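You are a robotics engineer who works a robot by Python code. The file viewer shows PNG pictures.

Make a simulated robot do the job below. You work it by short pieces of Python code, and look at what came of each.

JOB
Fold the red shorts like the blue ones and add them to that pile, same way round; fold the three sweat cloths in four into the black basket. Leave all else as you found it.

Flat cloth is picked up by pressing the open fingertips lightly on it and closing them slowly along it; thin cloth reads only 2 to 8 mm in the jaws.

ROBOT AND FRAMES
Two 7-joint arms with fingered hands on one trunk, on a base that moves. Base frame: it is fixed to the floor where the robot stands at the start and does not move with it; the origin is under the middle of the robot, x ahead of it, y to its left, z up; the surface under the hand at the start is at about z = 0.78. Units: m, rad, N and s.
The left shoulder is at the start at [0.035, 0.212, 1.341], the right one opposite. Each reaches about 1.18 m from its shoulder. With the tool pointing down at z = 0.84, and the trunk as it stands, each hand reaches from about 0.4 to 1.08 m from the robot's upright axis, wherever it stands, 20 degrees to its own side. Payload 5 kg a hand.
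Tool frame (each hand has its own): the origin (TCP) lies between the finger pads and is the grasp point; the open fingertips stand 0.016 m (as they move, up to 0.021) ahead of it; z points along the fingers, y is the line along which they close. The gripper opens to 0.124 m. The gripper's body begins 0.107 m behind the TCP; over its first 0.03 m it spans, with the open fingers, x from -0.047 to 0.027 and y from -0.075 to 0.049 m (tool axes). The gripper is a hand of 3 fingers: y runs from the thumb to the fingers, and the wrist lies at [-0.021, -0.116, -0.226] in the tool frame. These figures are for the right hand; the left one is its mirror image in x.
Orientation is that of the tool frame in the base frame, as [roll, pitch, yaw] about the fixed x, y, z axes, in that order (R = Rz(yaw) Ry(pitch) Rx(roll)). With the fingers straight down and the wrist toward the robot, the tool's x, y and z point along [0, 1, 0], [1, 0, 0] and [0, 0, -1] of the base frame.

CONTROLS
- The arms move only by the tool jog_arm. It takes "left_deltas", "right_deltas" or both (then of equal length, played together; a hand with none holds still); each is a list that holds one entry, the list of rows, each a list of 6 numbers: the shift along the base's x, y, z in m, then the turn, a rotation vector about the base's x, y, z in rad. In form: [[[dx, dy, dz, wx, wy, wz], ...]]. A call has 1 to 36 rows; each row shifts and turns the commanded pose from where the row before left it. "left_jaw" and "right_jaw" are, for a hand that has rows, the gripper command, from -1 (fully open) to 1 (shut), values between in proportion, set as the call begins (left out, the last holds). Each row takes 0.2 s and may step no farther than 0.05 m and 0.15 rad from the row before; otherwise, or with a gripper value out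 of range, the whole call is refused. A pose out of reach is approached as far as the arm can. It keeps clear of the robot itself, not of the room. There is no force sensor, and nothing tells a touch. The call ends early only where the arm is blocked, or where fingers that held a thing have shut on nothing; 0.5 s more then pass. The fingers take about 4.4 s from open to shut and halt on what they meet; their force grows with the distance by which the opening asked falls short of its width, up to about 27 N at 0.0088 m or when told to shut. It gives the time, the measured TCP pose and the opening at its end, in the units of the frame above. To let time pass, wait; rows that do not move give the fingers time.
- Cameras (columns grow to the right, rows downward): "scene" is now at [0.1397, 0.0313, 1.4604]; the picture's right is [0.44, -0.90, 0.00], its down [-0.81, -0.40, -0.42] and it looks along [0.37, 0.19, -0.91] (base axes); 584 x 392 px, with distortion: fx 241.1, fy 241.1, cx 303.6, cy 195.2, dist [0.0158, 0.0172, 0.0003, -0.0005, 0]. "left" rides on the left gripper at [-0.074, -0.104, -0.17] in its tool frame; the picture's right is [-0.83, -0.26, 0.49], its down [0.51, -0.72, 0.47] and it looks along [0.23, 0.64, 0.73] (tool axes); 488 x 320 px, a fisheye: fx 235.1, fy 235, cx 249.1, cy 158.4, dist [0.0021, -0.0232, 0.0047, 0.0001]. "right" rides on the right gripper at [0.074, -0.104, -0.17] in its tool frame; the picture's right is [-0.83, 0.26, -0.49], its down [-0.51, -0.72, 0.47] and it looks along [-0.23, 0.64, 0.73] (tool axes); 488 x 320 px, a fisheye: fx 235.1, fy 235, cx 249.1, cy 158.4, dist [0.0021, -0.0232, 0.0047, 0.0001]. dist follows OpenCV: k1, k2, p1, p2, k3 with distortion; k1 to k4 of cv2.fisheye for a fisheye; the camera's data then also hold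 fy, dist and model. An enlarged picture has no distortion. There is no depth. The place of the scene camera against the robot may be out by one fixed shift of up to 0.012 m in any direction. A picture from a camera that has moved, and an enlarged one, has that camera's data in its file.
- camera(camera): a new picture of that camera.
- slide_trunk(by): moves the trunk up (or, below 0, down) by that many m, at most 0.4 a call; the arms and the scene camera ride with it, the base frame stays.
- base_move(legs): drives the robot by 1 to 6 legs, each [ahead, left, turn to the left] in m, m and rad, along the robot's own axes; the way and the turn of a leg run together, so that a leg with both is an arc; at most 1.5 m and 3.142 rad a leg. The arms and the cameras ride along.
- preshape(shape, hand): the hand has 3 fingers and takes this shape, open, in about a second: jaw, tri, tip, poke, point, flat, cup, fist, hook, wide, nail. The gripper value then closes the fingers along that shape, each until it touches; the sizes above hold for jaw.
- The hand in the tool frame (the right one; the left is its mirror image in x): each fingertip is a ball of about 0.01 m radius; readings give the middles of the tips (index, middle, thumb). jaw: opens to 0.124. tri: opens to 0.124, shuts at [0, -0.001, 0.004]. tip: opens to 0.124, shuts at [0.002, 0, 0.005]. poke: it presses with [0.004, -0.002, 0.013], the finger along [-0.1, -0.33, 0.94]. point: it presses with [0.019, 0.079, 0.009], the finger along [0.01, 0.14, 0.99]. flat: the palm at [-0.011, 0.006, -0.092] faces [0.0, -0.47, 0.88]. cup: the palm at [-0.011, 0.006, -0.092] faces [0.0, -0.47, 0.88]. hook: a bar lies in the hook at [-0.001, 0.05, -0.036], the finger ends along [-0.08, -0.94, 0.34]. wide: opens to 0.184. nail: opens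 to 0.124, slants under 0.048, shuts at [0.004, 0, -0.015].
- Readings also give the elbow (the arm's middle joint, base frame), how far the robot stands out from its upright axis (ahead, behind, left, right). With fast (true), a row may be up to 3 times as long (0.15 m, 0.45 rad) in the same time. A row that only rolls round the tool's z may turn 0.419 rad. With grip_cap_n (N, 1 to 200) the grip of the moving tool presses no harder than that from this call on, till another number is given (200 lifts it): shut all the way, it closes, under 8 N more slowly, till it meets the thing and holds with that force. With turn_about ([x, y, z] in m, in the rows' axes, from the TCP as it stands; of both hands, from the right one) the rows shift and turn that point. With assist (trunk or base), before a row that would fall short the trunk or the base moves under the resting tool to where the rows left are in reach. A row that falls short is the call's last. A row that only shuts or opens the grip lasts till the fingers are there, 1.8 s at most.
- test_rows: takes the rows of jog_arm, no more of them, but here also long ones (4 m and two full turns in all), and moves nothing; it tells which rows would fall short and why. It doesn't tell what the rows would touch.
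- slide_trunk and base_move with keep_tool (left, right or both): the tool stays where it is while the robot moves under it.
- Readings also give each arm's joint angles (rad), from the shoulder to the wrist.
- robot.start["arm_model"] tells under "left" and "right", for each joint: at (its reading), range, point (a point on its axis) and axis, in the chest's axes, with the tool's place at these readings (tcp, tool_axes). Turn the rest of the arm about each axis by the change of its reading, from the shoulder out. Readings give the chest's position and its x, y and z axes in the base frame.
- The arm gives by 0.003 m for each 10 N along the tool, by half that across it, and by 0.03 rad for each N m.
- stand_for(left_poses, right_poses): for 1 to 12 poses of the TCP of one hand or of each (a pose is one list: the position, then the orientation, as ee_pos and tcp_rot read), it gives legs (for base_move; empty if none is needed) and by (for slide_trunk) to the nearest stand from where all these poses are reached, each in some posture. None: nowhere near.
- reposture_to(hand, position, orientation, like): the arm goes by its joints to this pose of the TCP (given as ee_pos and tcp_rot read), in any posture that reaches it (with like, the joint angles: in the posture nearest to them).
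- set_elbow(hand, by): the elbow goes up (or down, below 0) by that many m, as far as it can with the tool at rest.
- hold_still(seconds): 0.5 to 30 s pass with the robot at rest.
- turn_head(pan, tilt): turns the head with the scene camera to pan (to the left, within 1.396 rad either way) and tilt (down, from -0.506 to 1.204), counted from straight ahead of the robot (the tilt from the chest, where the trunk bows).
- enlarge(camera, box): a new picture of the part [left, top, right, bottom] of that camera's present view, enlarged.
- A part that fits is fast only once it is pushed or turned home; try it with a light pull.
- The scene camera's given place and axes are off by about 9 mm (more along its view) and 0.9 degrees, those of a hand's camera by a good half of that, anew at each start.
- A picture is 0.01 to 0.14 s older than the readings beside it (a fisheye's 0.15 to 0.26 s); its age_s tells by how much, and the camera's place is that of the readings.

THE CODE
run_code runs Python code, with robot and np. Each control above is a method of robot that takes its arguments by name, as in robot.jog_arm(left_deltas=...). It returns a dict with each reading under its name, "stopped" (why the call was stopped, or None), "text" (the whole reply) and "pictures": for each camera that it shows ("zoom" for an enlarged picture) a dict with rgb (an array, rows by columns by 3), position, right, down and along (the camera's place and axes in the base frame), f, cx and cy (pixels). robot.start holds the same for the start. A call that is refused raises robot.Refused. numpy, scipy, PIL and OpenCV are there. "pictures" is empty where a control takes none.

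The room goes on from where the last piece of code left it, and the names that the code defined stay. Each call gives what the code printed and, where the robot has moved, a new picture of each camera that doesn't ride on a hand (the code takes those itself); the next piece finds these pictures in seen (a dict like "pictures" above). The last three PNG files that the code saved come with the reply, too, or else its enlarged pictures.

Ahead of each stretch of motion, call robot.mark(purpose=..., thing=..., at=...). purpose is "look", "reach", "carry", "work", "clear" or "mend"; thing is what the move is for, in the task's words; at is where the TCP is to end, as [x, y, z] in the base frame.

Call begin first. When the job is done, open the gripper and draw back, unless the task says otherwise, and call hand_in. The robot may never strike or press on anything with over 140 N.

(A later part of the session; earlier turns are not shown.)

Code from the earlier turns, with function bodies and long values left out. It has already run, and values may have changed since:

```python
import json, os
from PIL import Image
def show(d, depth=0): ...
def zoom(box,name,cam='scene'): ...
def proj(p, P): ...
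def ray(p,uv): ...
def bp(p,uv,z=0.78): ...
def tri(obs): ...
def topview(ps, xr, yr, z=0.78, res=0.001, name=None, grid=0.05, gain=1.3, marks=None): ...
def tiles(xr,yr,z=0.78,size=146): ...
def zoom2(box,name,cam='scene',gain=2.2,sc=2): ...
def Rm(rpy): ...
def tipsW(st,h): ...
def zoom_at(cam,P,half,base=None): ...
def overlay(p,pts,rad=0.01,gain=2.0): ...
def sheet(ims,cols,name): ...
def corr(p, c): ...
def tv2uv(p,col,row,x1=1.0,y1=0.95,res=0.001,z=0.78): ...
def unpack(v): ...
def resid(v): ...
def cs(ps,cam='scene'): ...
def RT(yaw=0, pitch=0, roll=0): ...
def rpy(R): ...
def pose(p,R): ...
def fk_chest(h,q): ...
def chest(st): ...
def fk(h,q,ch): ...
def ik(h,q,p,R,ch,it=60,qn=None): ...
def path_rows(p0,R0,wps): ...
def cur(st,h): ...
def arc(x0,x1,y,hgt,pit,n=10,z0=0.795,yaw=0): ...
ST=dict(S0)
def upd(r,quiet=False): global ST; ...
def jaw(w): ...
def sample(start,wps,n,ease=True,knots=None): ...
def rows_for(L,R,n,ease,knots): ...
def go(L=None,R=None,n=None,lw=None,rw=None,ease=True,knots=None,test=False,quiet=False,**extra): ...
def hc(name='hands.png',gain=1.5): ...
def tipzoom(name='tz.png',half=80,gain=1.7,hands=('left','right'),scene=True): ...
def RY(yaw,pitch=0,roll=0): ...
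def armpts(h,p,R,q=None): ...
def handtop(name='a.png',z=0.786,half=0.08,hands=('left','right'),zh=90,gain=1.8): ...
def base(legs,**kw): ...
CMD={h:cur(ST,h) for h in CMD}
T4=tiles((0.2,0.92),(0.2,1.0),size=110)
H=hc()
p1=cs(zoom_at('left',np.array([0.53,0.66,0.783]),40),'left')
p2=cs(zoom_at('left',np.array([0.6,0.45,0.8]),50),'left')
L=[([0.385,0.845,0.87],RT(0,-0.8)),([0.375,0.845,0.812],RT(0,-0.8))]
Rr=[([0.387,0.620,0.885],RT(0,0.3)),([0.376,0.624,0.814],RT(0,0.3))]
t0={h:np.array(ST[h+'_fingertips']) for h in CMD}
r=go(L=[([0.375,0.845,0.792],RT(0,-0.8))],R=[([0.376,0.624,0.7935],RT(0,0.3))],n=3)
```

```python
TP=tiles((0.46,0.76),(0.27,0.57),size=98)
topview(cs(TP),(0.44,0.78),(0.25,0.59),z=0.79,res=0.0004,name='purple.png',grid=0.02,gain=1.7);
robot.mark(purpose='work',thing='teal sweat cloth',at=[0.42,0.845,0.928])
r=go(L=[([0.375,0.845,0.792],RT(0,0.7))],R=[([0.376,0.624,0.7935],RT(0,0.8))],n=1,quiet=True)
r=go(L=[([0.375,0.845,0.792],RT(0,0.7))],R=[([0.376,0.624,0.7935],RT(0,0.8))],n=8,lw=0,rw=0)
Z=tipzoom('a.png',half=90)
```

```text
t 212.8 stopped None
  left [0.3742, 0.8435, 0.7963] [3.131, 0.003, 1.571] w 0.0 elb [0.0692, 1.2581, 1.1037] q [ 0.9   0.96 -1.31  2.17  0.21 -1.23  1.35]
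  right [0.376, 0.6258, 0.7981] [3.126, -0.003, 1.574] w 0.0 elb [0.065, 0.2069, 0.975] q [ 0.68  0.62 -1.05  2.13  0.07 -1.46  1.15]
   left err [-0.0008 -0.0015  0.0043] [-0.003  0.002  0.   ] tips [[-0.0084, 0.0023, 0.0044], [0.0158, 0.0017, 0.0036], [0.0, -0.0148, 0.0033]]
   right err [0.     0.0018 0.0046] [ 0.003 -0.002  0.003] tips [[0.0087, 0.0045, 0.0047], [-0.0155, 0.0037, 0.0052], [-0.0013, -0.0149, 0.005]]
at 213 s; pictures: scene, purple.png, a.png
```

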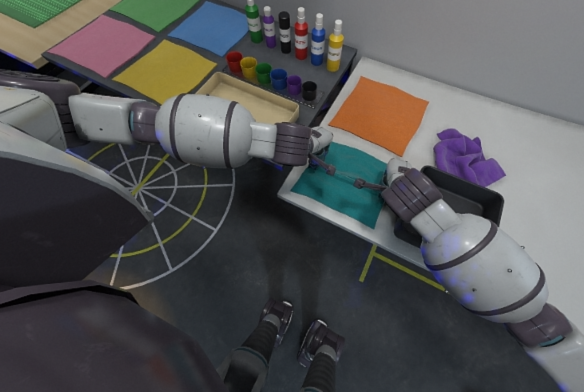

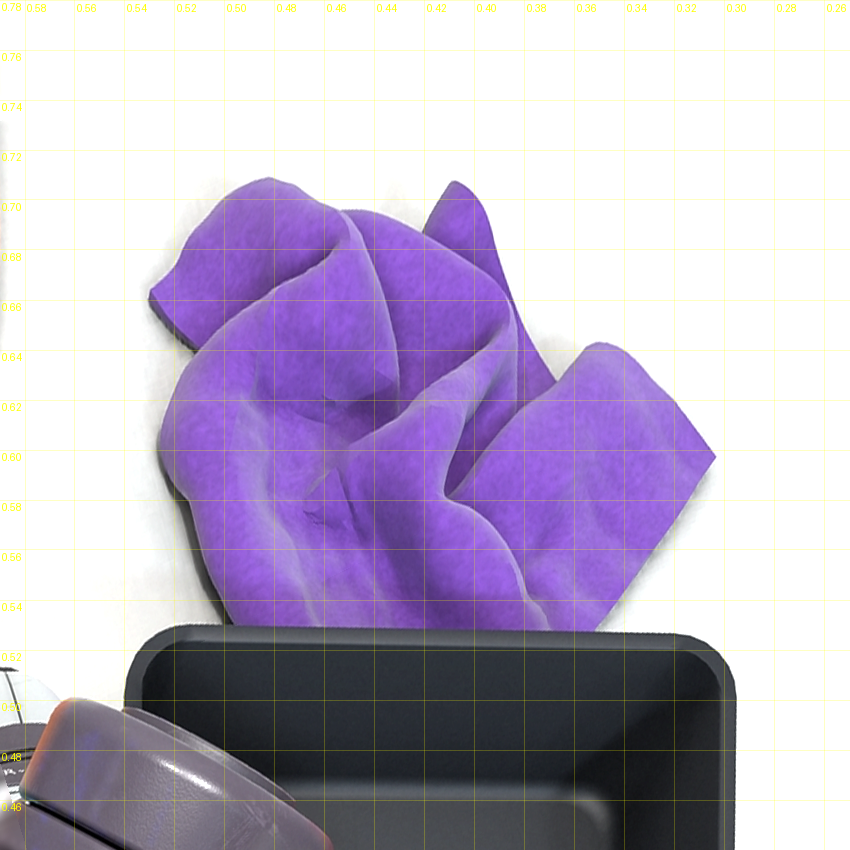

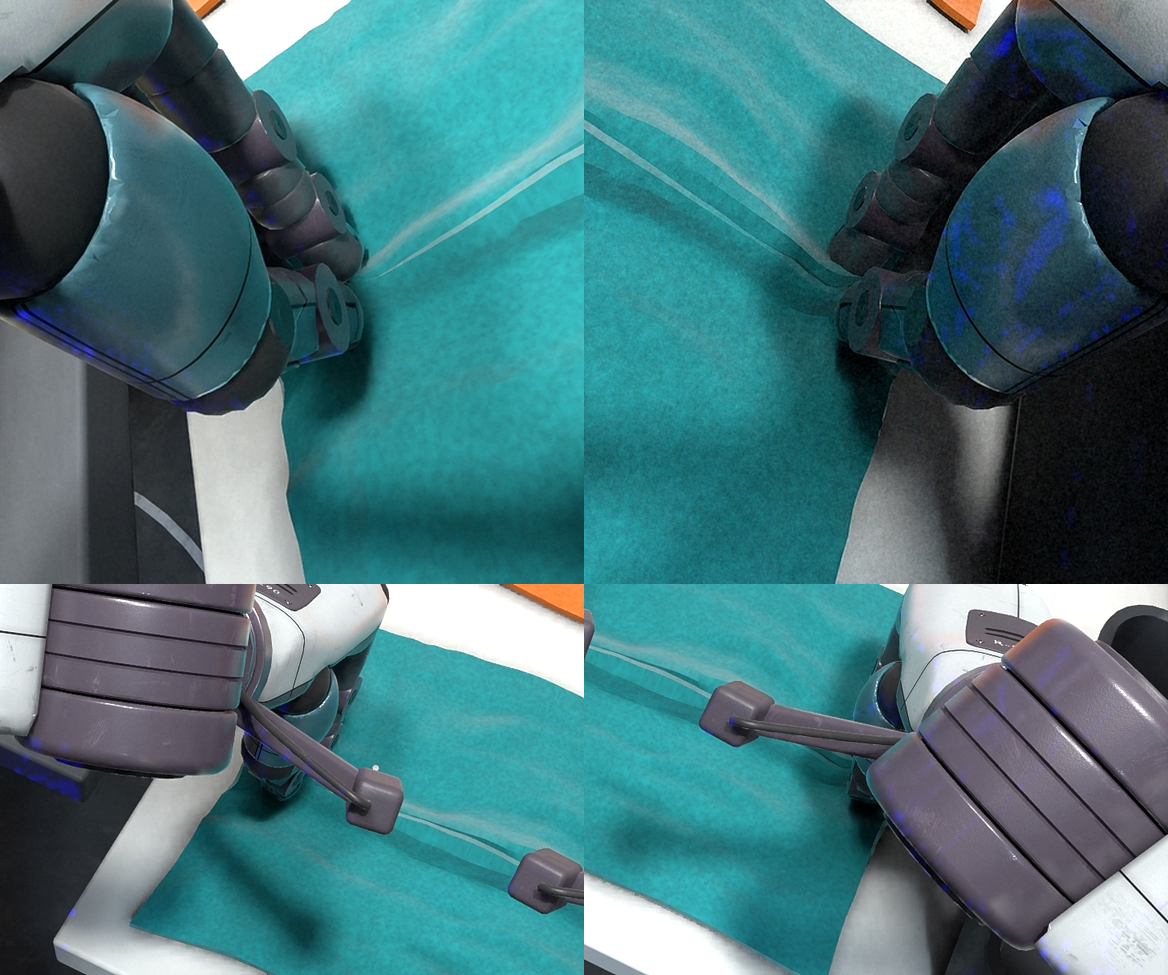

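```python
L=[([0.378,0.8425,0.84],RT(0,3)),([0.392,0.8425,0.895],RT(0,14)),([0.42,0.8425,0.935],RT(0,30))]
Rr=[([0.379,0.6265,0.842],RT(0,3)),([0.393,0.6265,0.897],RT(0,14)),([0.421,0.6265,0.937],RT(0,30))]
r=go(L=L,R=Rr,n=11)
Z=tipzoom('b.png',half=130)
```

```text
t 215.5 stopped None
  left [0.4192, 0.8424, 0.935] [2.622, -0.001, 1.566] w 0.0 elb [0.0489, 1.276, 1.1188] q [ 0.87  1.03 -1.26  2.36 -0.3  -1.27  1.49]
  right [0.4215, 0.6276, 0.9368] [2.62, -0.002, 1.573] w 0.0 elb [0.0709, 0.194, 0.9879] q [ 0.71  0.66 -1.09  2.3  -0.4  -1.43  1.23]
   left err [-0.0008 -0.0001  0.    ] [ 0.001  0.004 -0.005] tips [[-0.0084, 0.0023, 0.0044], [0.0149, 0.0016, 0.0041], [-0.0004, -0.0145, 0.0046]]
   right err [ 0.0005  0.0011 -0.0002] [0.002 0.002 0.002] tips [[0.0086, 0.0051, 0.0046], [-0.0159, 0.0035, 0.0048], [-0.0025, -0.0136, 0.0037]]
at 216 s; pictures: scene, b.png
```

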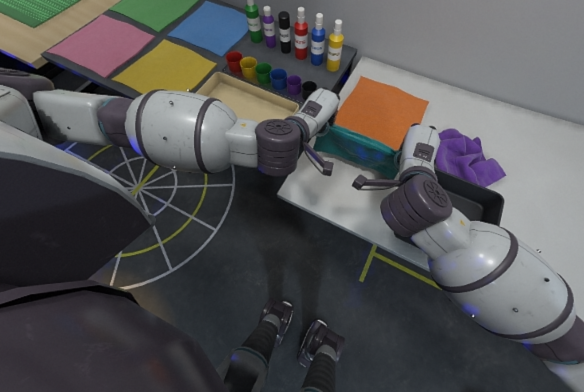

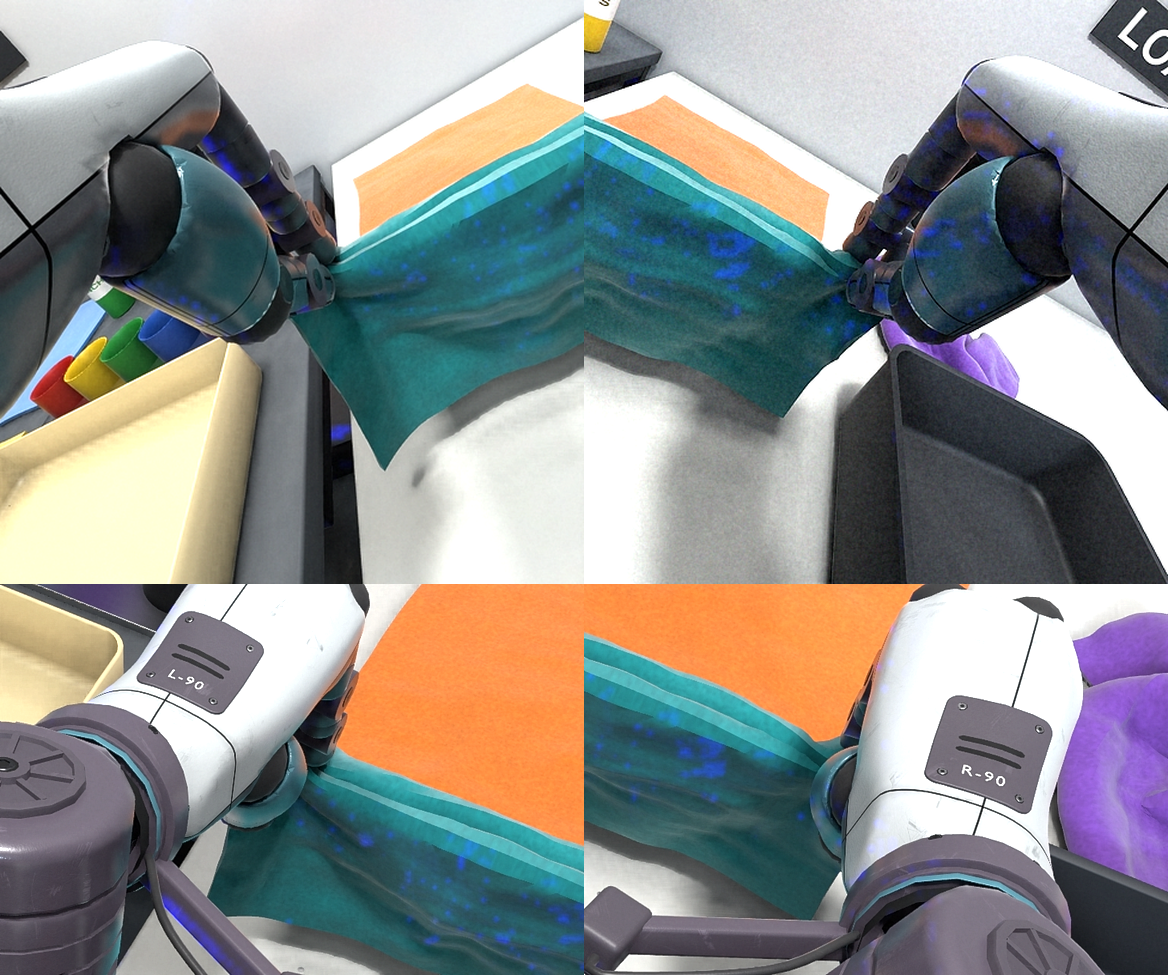

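```python
k=488/584
print(tri([(Z['left'],np.array([385,470])*k),(Z['sleft'],(206,912-584))]))
print(tri([(Z['right'],np.array([783-584,416])*k),(Z['sright'],(816-584,920-584))]))
H=hc()
pz=zoom2([300,105,420,186],'z1.png',gain=2.0)
```

```text
(array([0.3911, 0.8669, 0.8166]), [array([-3.2, -9.3]), array([-3.6,  9.1])])
(array([0.4312, 0.6032, 0.7937]), [array([-0.1,  3.2]), array([ 0.3, -4.2])])
at 216 s; pictures: hands.png, z1.png
```

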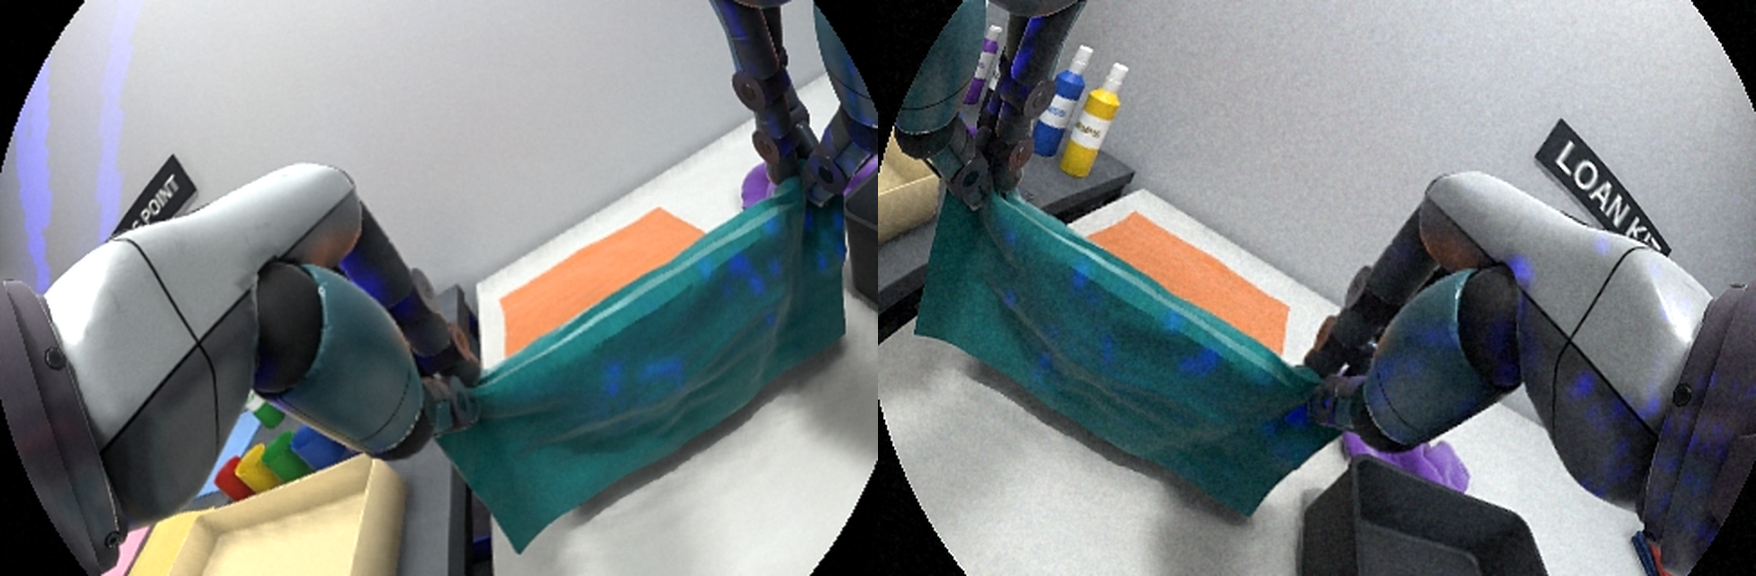

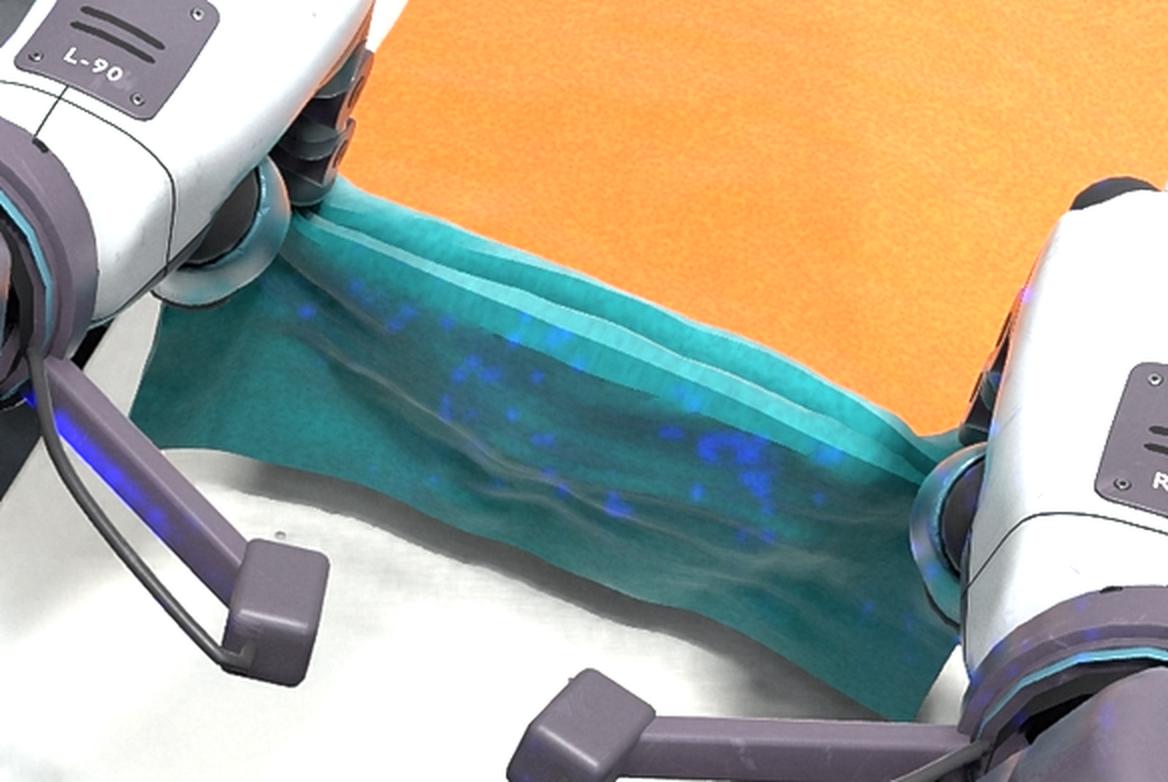

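```python
import inspect
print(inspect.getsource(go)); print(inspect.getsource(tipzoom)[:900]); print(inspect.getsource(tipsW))
ps=hc()
p=robot.camera(camera='scene')['pictures']['scene']
Image.fromarray(np.clip(p['rgb']*1.3,0,255).astype(np.uint8)).resize((1168,784),Image.LANCZOS).save('s.png')
```

```text
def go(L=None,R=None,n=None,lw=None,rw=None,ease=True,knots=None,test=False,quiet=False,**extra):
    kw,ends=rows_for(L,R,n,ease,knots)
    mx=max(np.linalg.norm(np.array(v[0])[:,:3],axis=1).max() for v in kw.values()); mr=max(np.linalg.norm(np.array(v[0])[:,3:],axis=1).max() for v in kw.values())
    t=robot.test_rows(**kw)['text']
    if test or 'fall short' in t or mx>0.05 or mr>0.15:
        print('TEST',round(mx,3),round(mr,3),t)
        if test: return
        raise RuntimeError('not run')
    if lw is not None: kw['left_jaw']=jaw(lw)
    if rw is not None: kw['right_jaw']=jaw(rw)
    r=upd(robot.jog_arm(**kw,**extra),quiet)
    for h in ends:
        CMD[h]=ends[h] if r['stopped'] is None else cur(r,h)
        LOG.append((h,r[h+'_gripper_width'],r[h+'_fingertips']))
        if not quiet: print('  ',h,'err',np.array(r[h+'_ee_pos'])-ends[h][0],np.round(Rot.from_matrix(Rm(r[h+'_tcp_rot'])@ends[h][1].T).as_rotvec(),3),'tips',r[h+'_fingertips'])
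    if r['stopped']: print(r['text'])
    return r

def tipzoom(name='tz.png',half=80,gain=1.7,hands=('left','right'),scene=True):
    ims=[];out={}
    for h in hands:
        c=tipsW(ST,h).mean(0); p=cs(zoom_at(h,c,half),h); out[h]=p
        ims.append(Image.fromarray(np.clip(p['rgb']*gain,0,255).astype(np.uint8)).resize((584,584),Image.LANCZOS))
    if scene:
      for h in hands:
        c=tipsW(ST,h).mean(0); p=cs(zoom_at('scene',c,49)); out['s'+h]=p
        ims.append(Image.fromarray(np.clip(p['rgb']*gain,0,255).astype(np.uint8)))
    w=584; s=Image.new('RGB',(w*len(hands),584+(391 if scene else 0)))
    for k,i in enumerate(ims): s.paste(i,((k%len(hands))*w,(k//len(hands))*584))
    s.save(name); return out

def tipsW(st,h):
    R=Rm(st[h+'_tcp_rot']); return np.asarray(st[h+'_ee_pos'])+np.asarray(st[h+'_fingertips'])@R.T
at 216 s; pictures: hands.png, s.png
```

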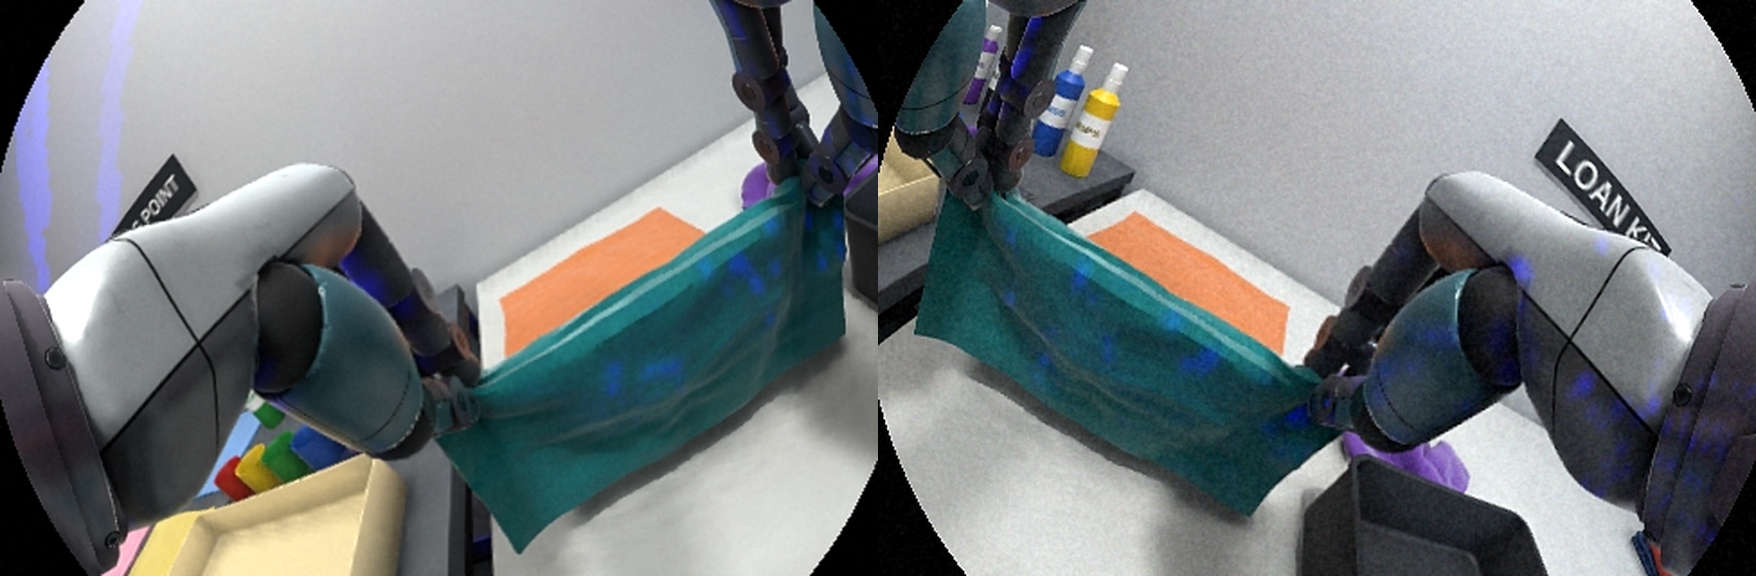

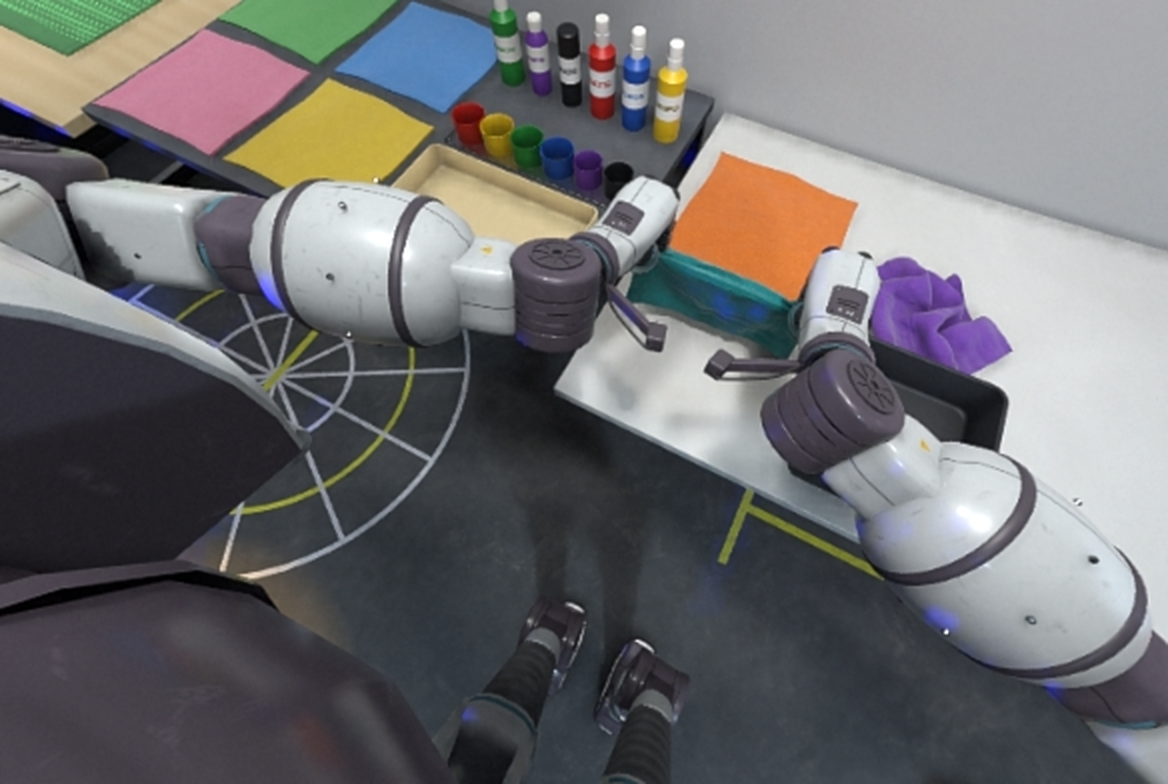

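```python
robot.mark(purpose='work',thing='teal sweat cloth',at=[0.345,0.8425,0.858])
def both(x,z,pitch,yl=0.8425,yr=0.6265,dxr=0.001,dzr=0.002,yaw=0):
    return (np.array([x,yl,z]),RT(yaw,pitch)),(np.array([x+dxr,yr,z+dzr]),RT(yaw,pitch))
W=[both(0.415,0.918,31),both(0.392,0.899,33),both(0.345,0.858,38)]
r=go(L=[w[0] for w in W],R=[w[1] for w in W],n=10)
ps=hc()
p=robot.camera(camera='scene')['pictures']['scene']
zoom2([260,90,460,224],'s.png',gain=1.5)
```

```text
t 218.9 stopped None
  left [0.3445, 0.8424, 0.8577] [2.484, 0.0, 1.562] w 0.0 elb [-0.008, 1.275, 1.083] q [ 0.64  1.02 -1.37  2.31 -0.79 -1.27  1.7 ]
  right [0.3457, 0.6272, 0.86] [2.48, 0.005, 1.572] w 0.0 elb [-0.0068, 0.18, 0.9661] q [ 0.52  0.7  -1.24  2.25 -0.83 -1.36  1.43]
   left err [-0.0005 -0.0001 -0.0003] [ 0.     0.006 -0.009] tips [[-0.0084, 0.0023, 0.0044], [0.0149, 0.0016, 0.0041], [-0.0004, -0.0145, 0.0046]]
   right err [-0.0003  0.0007  0.    ] [-0.005  0.002  0.001] tips [[0.0086, 0.0051, 0.0046], [-0.0157, 0.0054, 0.005], [-0.0024, -0.0142, 0.0035]]
at 219 s; pictures: scene, hands.png, s.png
```

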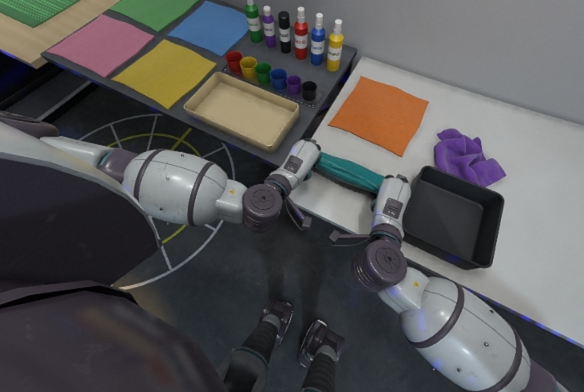

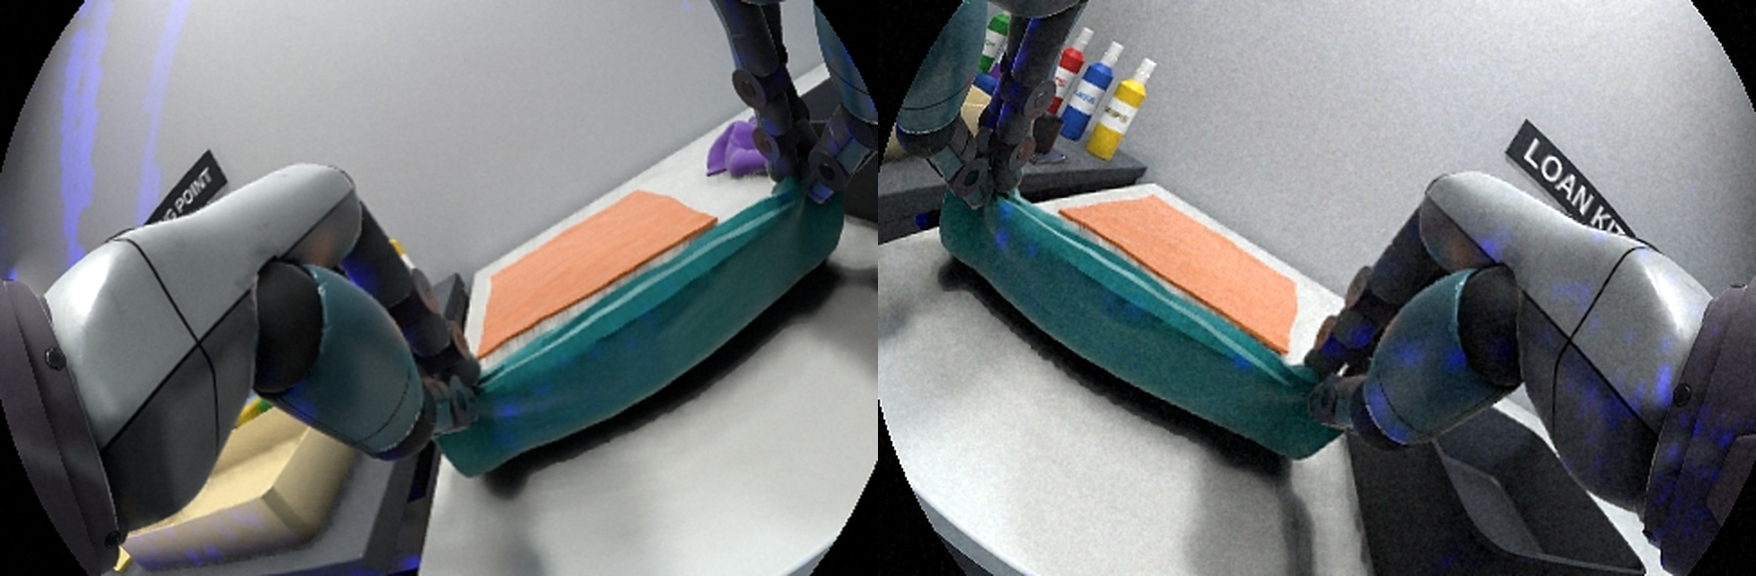

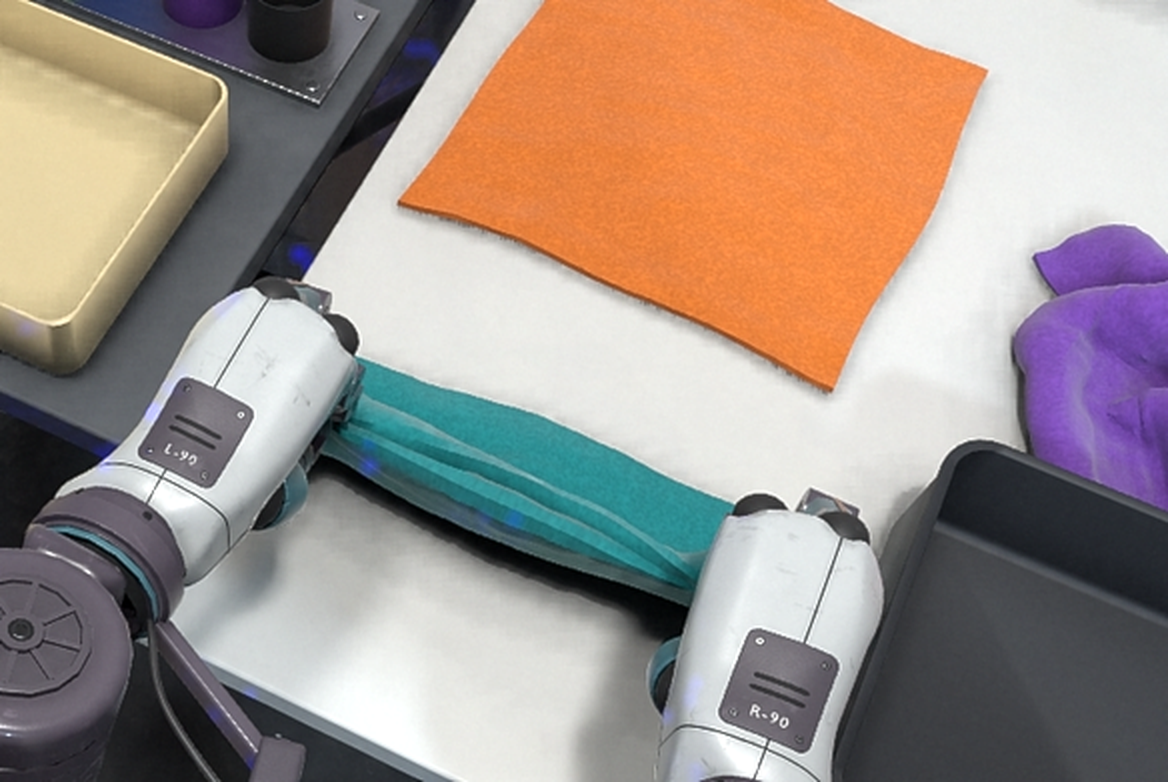

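```python
robot.mark(purpose='work',thing='teal sweat cloth',at=[0.295,0.8425,0.812])
W=[both(0.317,0.833,41),both(0.293,0.812,43)]
r=go(L=[w[0] for w in W],R=[w[1] for w in W],n=7)
ps=hc()
T=tiles((0.22,0.55),(0.55,0.92))
topview(cs(T),(0.2,0.56),(0.52,0.94),z=0.785,res=0.0005,name='a.png',marks=np.vstack([tipsW(ST,'left'),tipsW(ST,'right')]))
print(tipsW(ST,'left'),tipsW(ST,'right'))
```

```text
t 221.3 stopped None
  left [0.2925, 0.8418, 0.8114] [2.391, 0.001, 1.566] w 0.0 elb [-0.038, 1.2658, 1.0599] q [ 0.53  0.99 -1.45  2.22 -1.08 -1.33  1.84]
  right [0.294, 0.6272, 0.8143] [2.388, 0.0, 1.575] w 0.0 elb [-0.05, 0.1791, 0.957] q [ 0.41  0.7  -1.32  2.17 -1.11 -1.35  1.59]
   left err [-0.0005 -0.0007 -0.0006] [-0.001 -0.    -0.005] tips [[-0.0084, 0.0023, 0.0044], [0.0158, 0.003, 0.0052], [-0.0004, -0.0145, 0.0046]]
   right err [0.     0.0007 0.0003] [ 0.    -0.003  0.004] tips [[0.0086, 0.0051, 0.0046], [-0.0157, 0.0054, 0.005], [-0.0024, -0.0142, 0.0035]]
[[0.2971 0.8334 0.8098]
 [0.2983 0.8576 0.8096]
 [0.285  0.8414 0.7981]] [[0.3008 0.6358 0.8144]
 [0.3014 0.6115 0.8143]
 [0.286  0.6248 0.802 ]]
at 221 s; pictures: scene, hands.png, a.png
```

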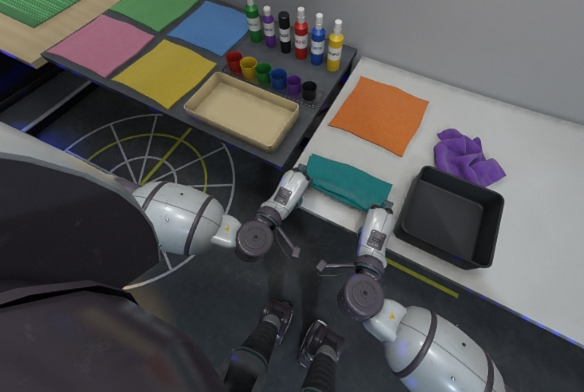

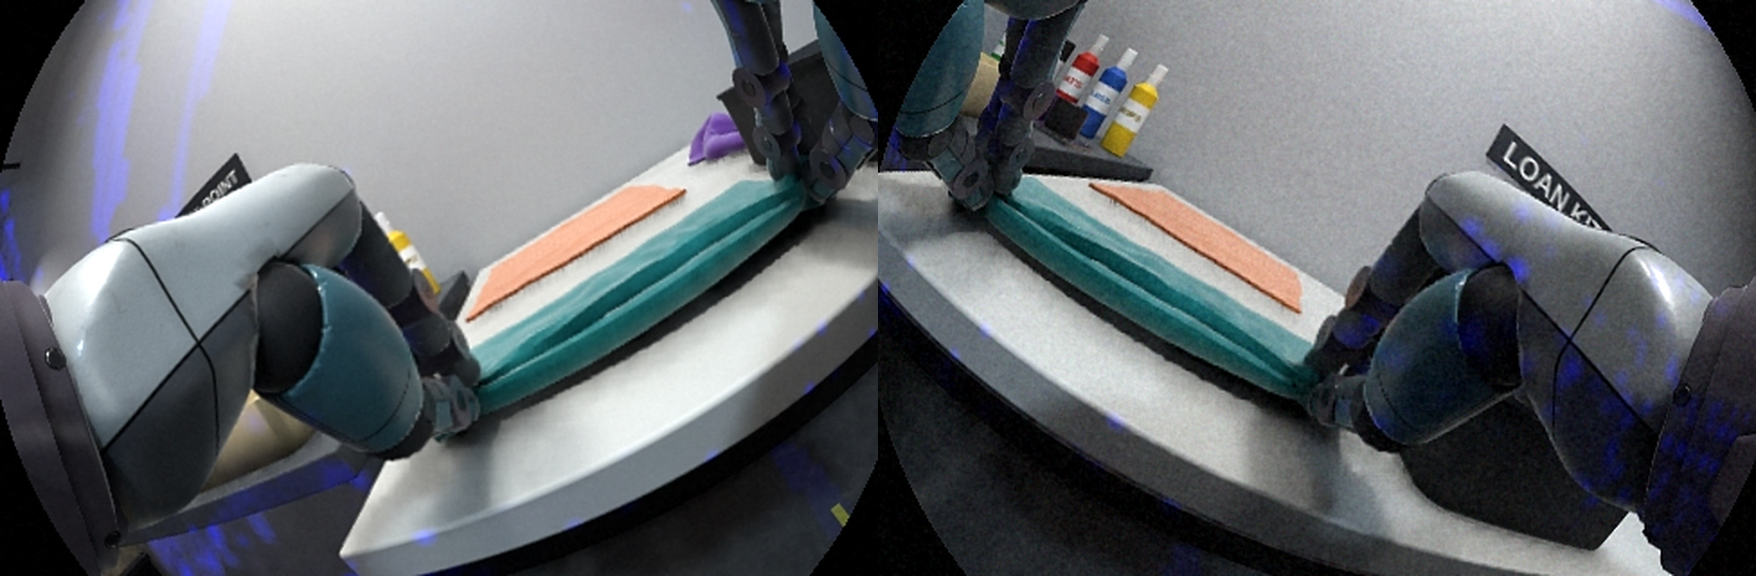

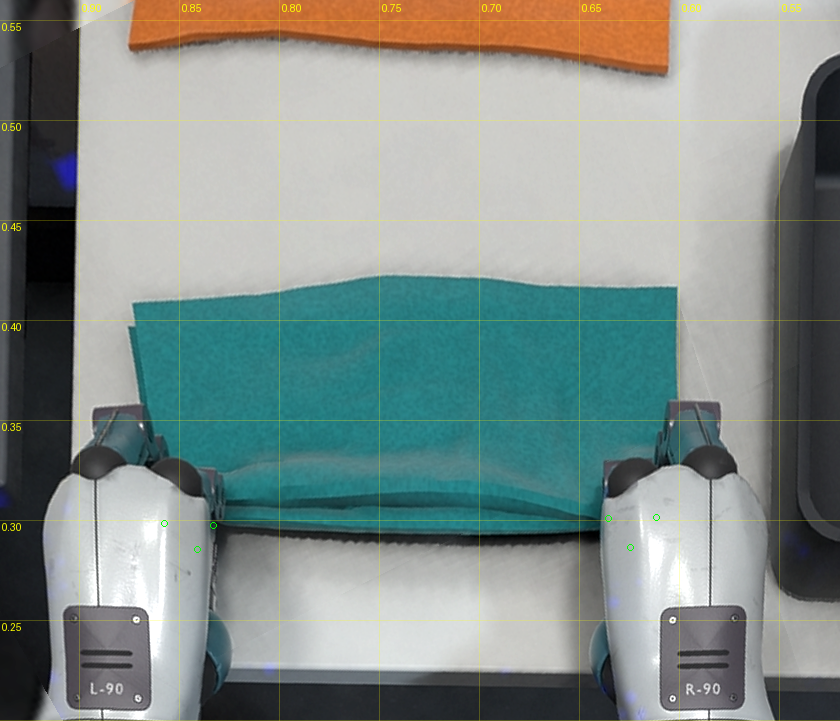

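```python
robot.mark(purpose='clear',thing='teal sweat cloth',at=[0.25,0.8425,0.86])
W=[both(0.291,0.8145,43)]
r=go(L=[w[0] for w in W],R=[w[1] for w in W],n=5,lw=0.03,rw=0.03,quiet=True)
W=[both(0.272,0.826,42),both(0.25,0.865,36)]
r=go(L=[w[0] for w in W],R=[w[1] for w in W],n=6)
ps=hc()
T=tiles((0.22,0.55),(0.55,0.92))
topview(cs(T),(0.2,0.56),(0.52,0.94),z=0.785,res=0.0005,name='a.png',marks=np.vstack([tipsW(ST,'left'),tipsW(ST,'right')]))
```

```text
t 224.9 stopped None
  left [0.2491, 0.8425, 0.8638] [2.513, 0.0, 1.567] w 0.0294 elb [-0.048, 1.287, 1.0899] q [ 0.52  1.07 -1.44  2.43 -0.93 -1.39  1.7 ]
  right [0.2516, 0.627, 0.8675] [2.515, 0.0, 1.576] w 0.0306 elb [-0.06, 0.1701, 0.963] q [ 0.38  0.72 -1.3   2.38 -0.96 -1.44  1.4 ]
   left err [-0.0009  0.     -0.0012] [-0.    -0.    -0.004] tips [[-0.0074, 0.0244, 0.0053], [0.0162, 0.0245, 0.0047], [-0.0007, -0.0269, 0.0042]]
   right err [0.0006 0.0005 0.0005] [-0.     0.002  0.005] tips [[0.0078, 0.0249, 0.0049], [-0.0148, 0.0256, 0.0055], [-0.0002, -0.0257, 0.0029]]
at 225 s; pictures: scene, hands.png, a.png
```

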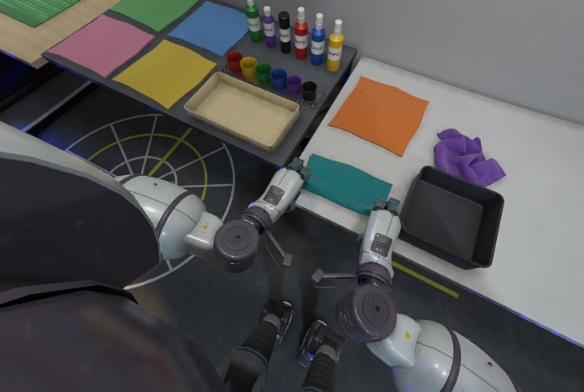

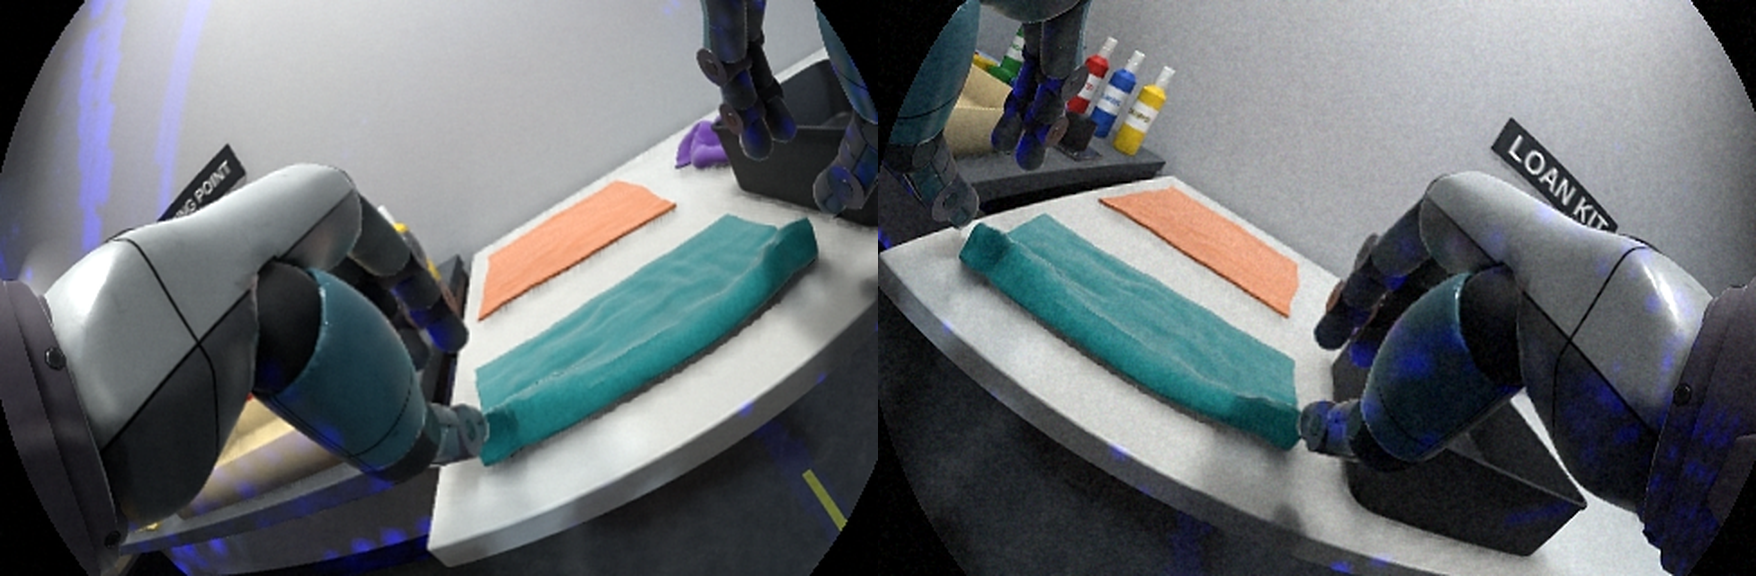

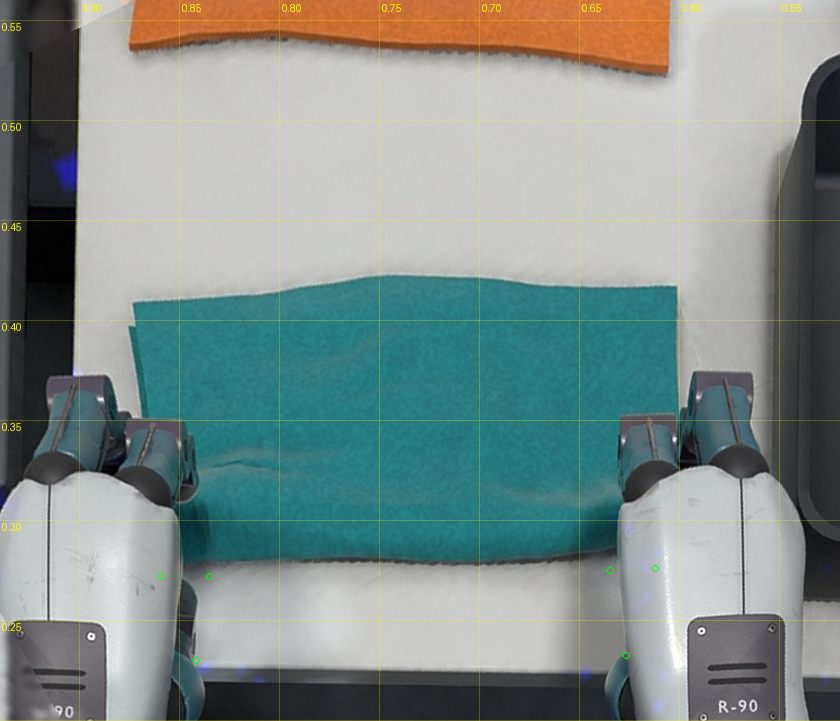

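```python
ims=[];Z={}
for h,P in [('left',[0.295,0.855,0.795]),('right',[0.295,0.855,0.795]),('left',[0.295,0.615,0.795]),('right',[0.295,0.615,0.795])]:
    p=cs(zoom_at(h,np.array(P),45),h); Z[(h,P[1])]=p
    ims.append(Image.fromarray(np.clip(p['rgb']*1.8,0,255).astype(np.uint8)))
print([i.size for i in ims])
sheet(ims,2,'a.png')
```

```text
[(488, 488), (488, 488), (488, 488), (488, 488)]
at 225 s; pictures: a.png
```

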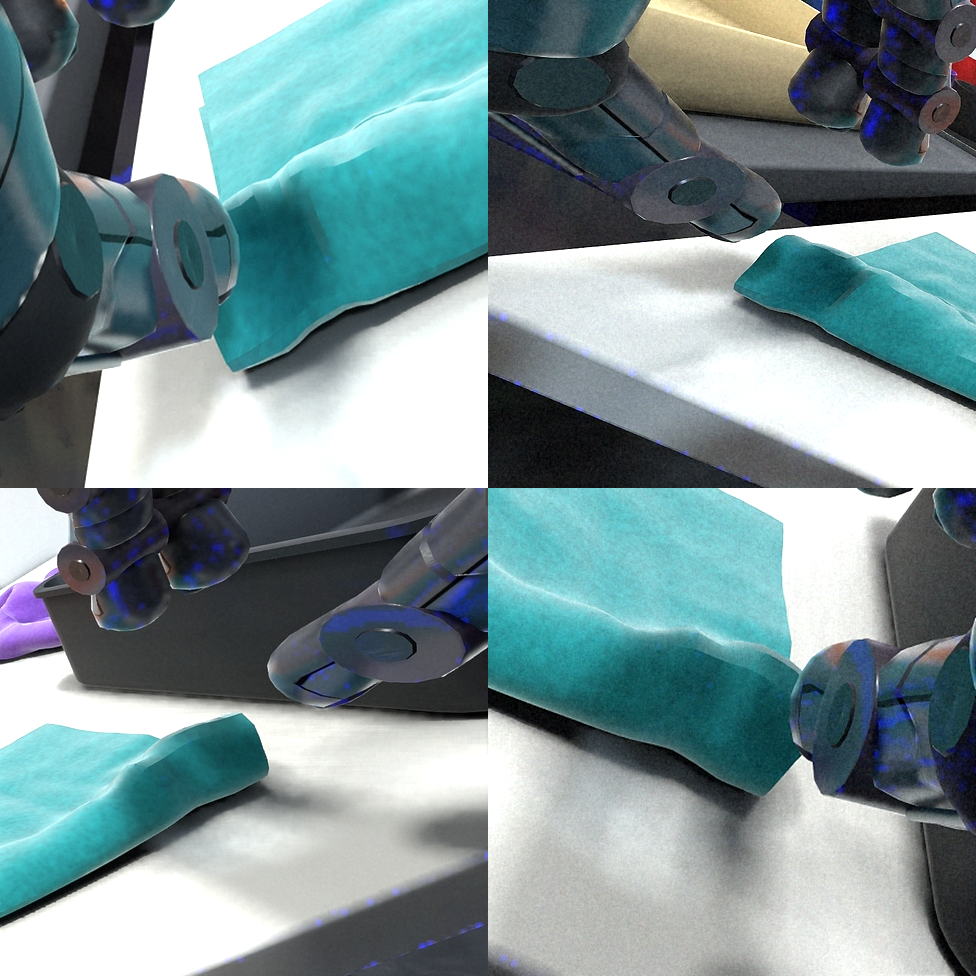

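```python
def at_y(p,uv,y):
    d=ray(p,uv); 
    if isinstance(d,tuple): o,d=d
    else: o=np.array(p['position'])
    return o+d*(y-o[1])/d[1]
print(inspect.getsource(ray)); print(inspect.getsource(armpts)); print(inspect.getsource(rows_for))
print(at_y(Z[('right',0.855)],(295,236),0.868),at_y(Z[('right',0.855)],(246,288),0.872))
print(at_y(Z[('left',0.615)],(243,225),0.602),at_y(Z[('left',0.615)],(268,284),0.602))
print(bp(Z[('right',0.855)],(246,290),0.782),bp(Z[('left',0.615)],(268,286),0.782))
```

```text
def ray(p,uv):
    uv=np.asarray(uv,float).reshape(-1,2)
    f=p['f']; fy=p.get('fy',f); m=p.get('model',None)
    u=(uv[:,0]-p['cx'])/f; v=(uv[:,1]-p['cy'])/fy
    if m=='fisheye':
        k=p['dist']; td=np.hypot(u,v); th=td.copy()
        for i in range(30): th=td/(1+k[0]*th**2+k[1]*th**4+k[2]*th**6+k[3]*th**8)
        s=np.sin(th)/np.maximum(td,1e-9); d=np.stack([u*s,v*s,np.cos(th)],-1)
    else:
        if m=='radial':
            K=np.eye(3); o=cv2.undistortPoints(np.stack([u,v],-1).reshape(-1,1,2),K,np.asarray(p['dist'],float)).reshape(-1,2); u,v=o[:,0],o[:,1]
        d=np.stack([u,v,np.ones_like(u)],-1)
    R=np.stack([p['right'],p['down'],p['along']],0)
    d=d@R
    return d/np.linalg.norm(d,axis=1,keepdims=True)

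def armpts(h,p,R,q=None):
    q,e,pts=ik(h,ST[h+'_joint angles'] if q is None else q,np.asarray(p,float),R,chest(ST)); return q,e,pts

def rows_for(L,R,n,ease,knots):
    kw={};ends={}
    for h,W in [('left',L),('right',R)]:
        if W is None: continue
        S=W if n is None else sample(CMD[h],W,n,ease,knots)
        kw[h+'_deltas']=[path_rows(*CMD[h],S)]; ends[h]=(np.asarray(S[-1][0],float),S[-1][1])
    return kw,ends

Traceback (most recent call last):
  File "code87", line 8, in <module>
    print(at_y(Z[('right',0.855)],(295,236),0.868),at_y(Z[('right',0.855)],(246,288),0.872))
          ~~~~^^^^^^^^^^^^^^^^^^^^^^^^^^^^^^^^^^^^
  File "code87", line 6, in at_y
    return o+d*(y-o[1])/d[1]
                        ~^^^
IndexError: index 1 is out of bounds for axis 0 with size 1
at 225 s; pictures: none, as the robot has not moved
```

```python
def at_y(p,uv,y):
    d=ray(p,uv)[0]; o=np.array(p['position']); return o+d*(y-o[1])/d[1]
def at_x(p,uv,x):
    d=ray(p,uv)[0]; o=np.array(p['position']); return o+d*(x-o[0])/d[0]
print(at_y(Z[('right',0.855)],(295,236),0.868),at_y(Z[('right',0.855)],(246,288),0.872))
print(at_y(Z[('left',0.615)],(243,225),0.602),at_y(Z[('left',0.615)],(268,284),0.602))
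print(bp(Z[('right',0.855)],(246,290),0.782),bp(Z[('left',0.615)],(268,286),0.782))
for P,Rr in [([0.30,0.625,0.80],RT(0,10)),([0.32,0.735,0.80],RT(90,0)),([0.32,0.735,0.95],RT(90,0)),([0.35,0.44,1.0],RT(90,0)),([0.35,0.41,0.83],RT(90,0)),([0.35,0.48,0.83],RT(90,0))]:
    q,e,pts=armpts('right',P,Rr); print(P,np.round(q,2),e,np.round(pts,2).tolist())
```

```text
[0.2974 0.868  0.805 ] [0.2894 0.872  0.7779]
[0.2899 0.602  0.8089] [0.2882 0.602  0.782 ]
[[0.2829 0.8668 0.782 ]] [[0.2871 0.603  0.782 ]]
[0.3, 0.625, 0.8] [ 0.52  0.68 -1.13  2.28 -0.27 -1.47  1.25] 1.6020157419053333e-06 [[-0.11, 0.54, 1.34], [-0.11, 0.46, 1.34], [-0.09, 0.37, 1.23], [0.0, 0.19, 0.96], [0.06, 0.32, 0.96], [0.15, 0.6, 1.0], [0.19, 0.6, 0.96]]
[0.32, 0.735, 0.8] [ 1.61  0.57 -2.04  1.95  1.2  -0.47 -0.08] 2.699650704904966e-05 [[-0.11, 0.54, 1.34], [-0.11, 0.46, 1.34], [0.0, 0.38, 1.31], [0.29, 0.23, 1.23], [0.33, 0.35, 1.16], [0.34, 0.62, 1.03], [0.34, 0.65, 0.98]]
[0.32, 0.735, 0.95] [ 1.55  0.69 -1.63  2.13  1.33 -0.84 -0.14] 2.762975818776243e-06 [[-0.11, 0.54, 1.34], [-0.11, 0.46, 1.34], [-0.01, 0.37, 1.31], [0.26, 0.19, 1.23], [0.31, 0.32, 1.2], [0.34, 0.62, 1.18], [0.34, 0.65, 1.13]]
[0.35, 0.44, 1.0] [ 1.51  1.26 -1.47  2.11  1.87 -0.99 -0.89] 5.394506351975376e-05 [[-0.11, 0.54, 1.34], [-0.11, 0.46, 1.34], [-0.07, 0.32, 1.33], [0.06, 0.02, 1.29], [0.18, 0.1, 1.26], [0.37, 0.32, 1.23], [0.37, 0.36, 1.18]]
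[0.35, 0.41, 0.83] [ 1.82  1.13 -2.21  1.92  2.08 -0.58 -1.27] 0.00013450980359266327 [[-0.11, 0.54, 1.34], [-0.11, 0.46, 1.34], [-0.05, 0.33, 1.34], [0.12, 0.04, 1.31], [0.21, 0.1, 1.23], [0.37, 0.29, 1.06], [0.37, 0.33, 1.01]]
[0.35, 0.48, 0.83] [ 1.82  1.01 -2.22  1.96  1.96 -0.49 -1.06] 8.807665544993246e-06 [[-0.11, 0.54, 1.34], [-0.11, 0.46, 1.34], [-0.04, 0.34, 1.34], [0.16, 0.07, 1.32], [0.25, 0.15, 1.23], [0.37, 0.36, 1.06], [0.37, 0.4, 1.01]]
at 225 s; pictures: none, as the robot has not moved
```

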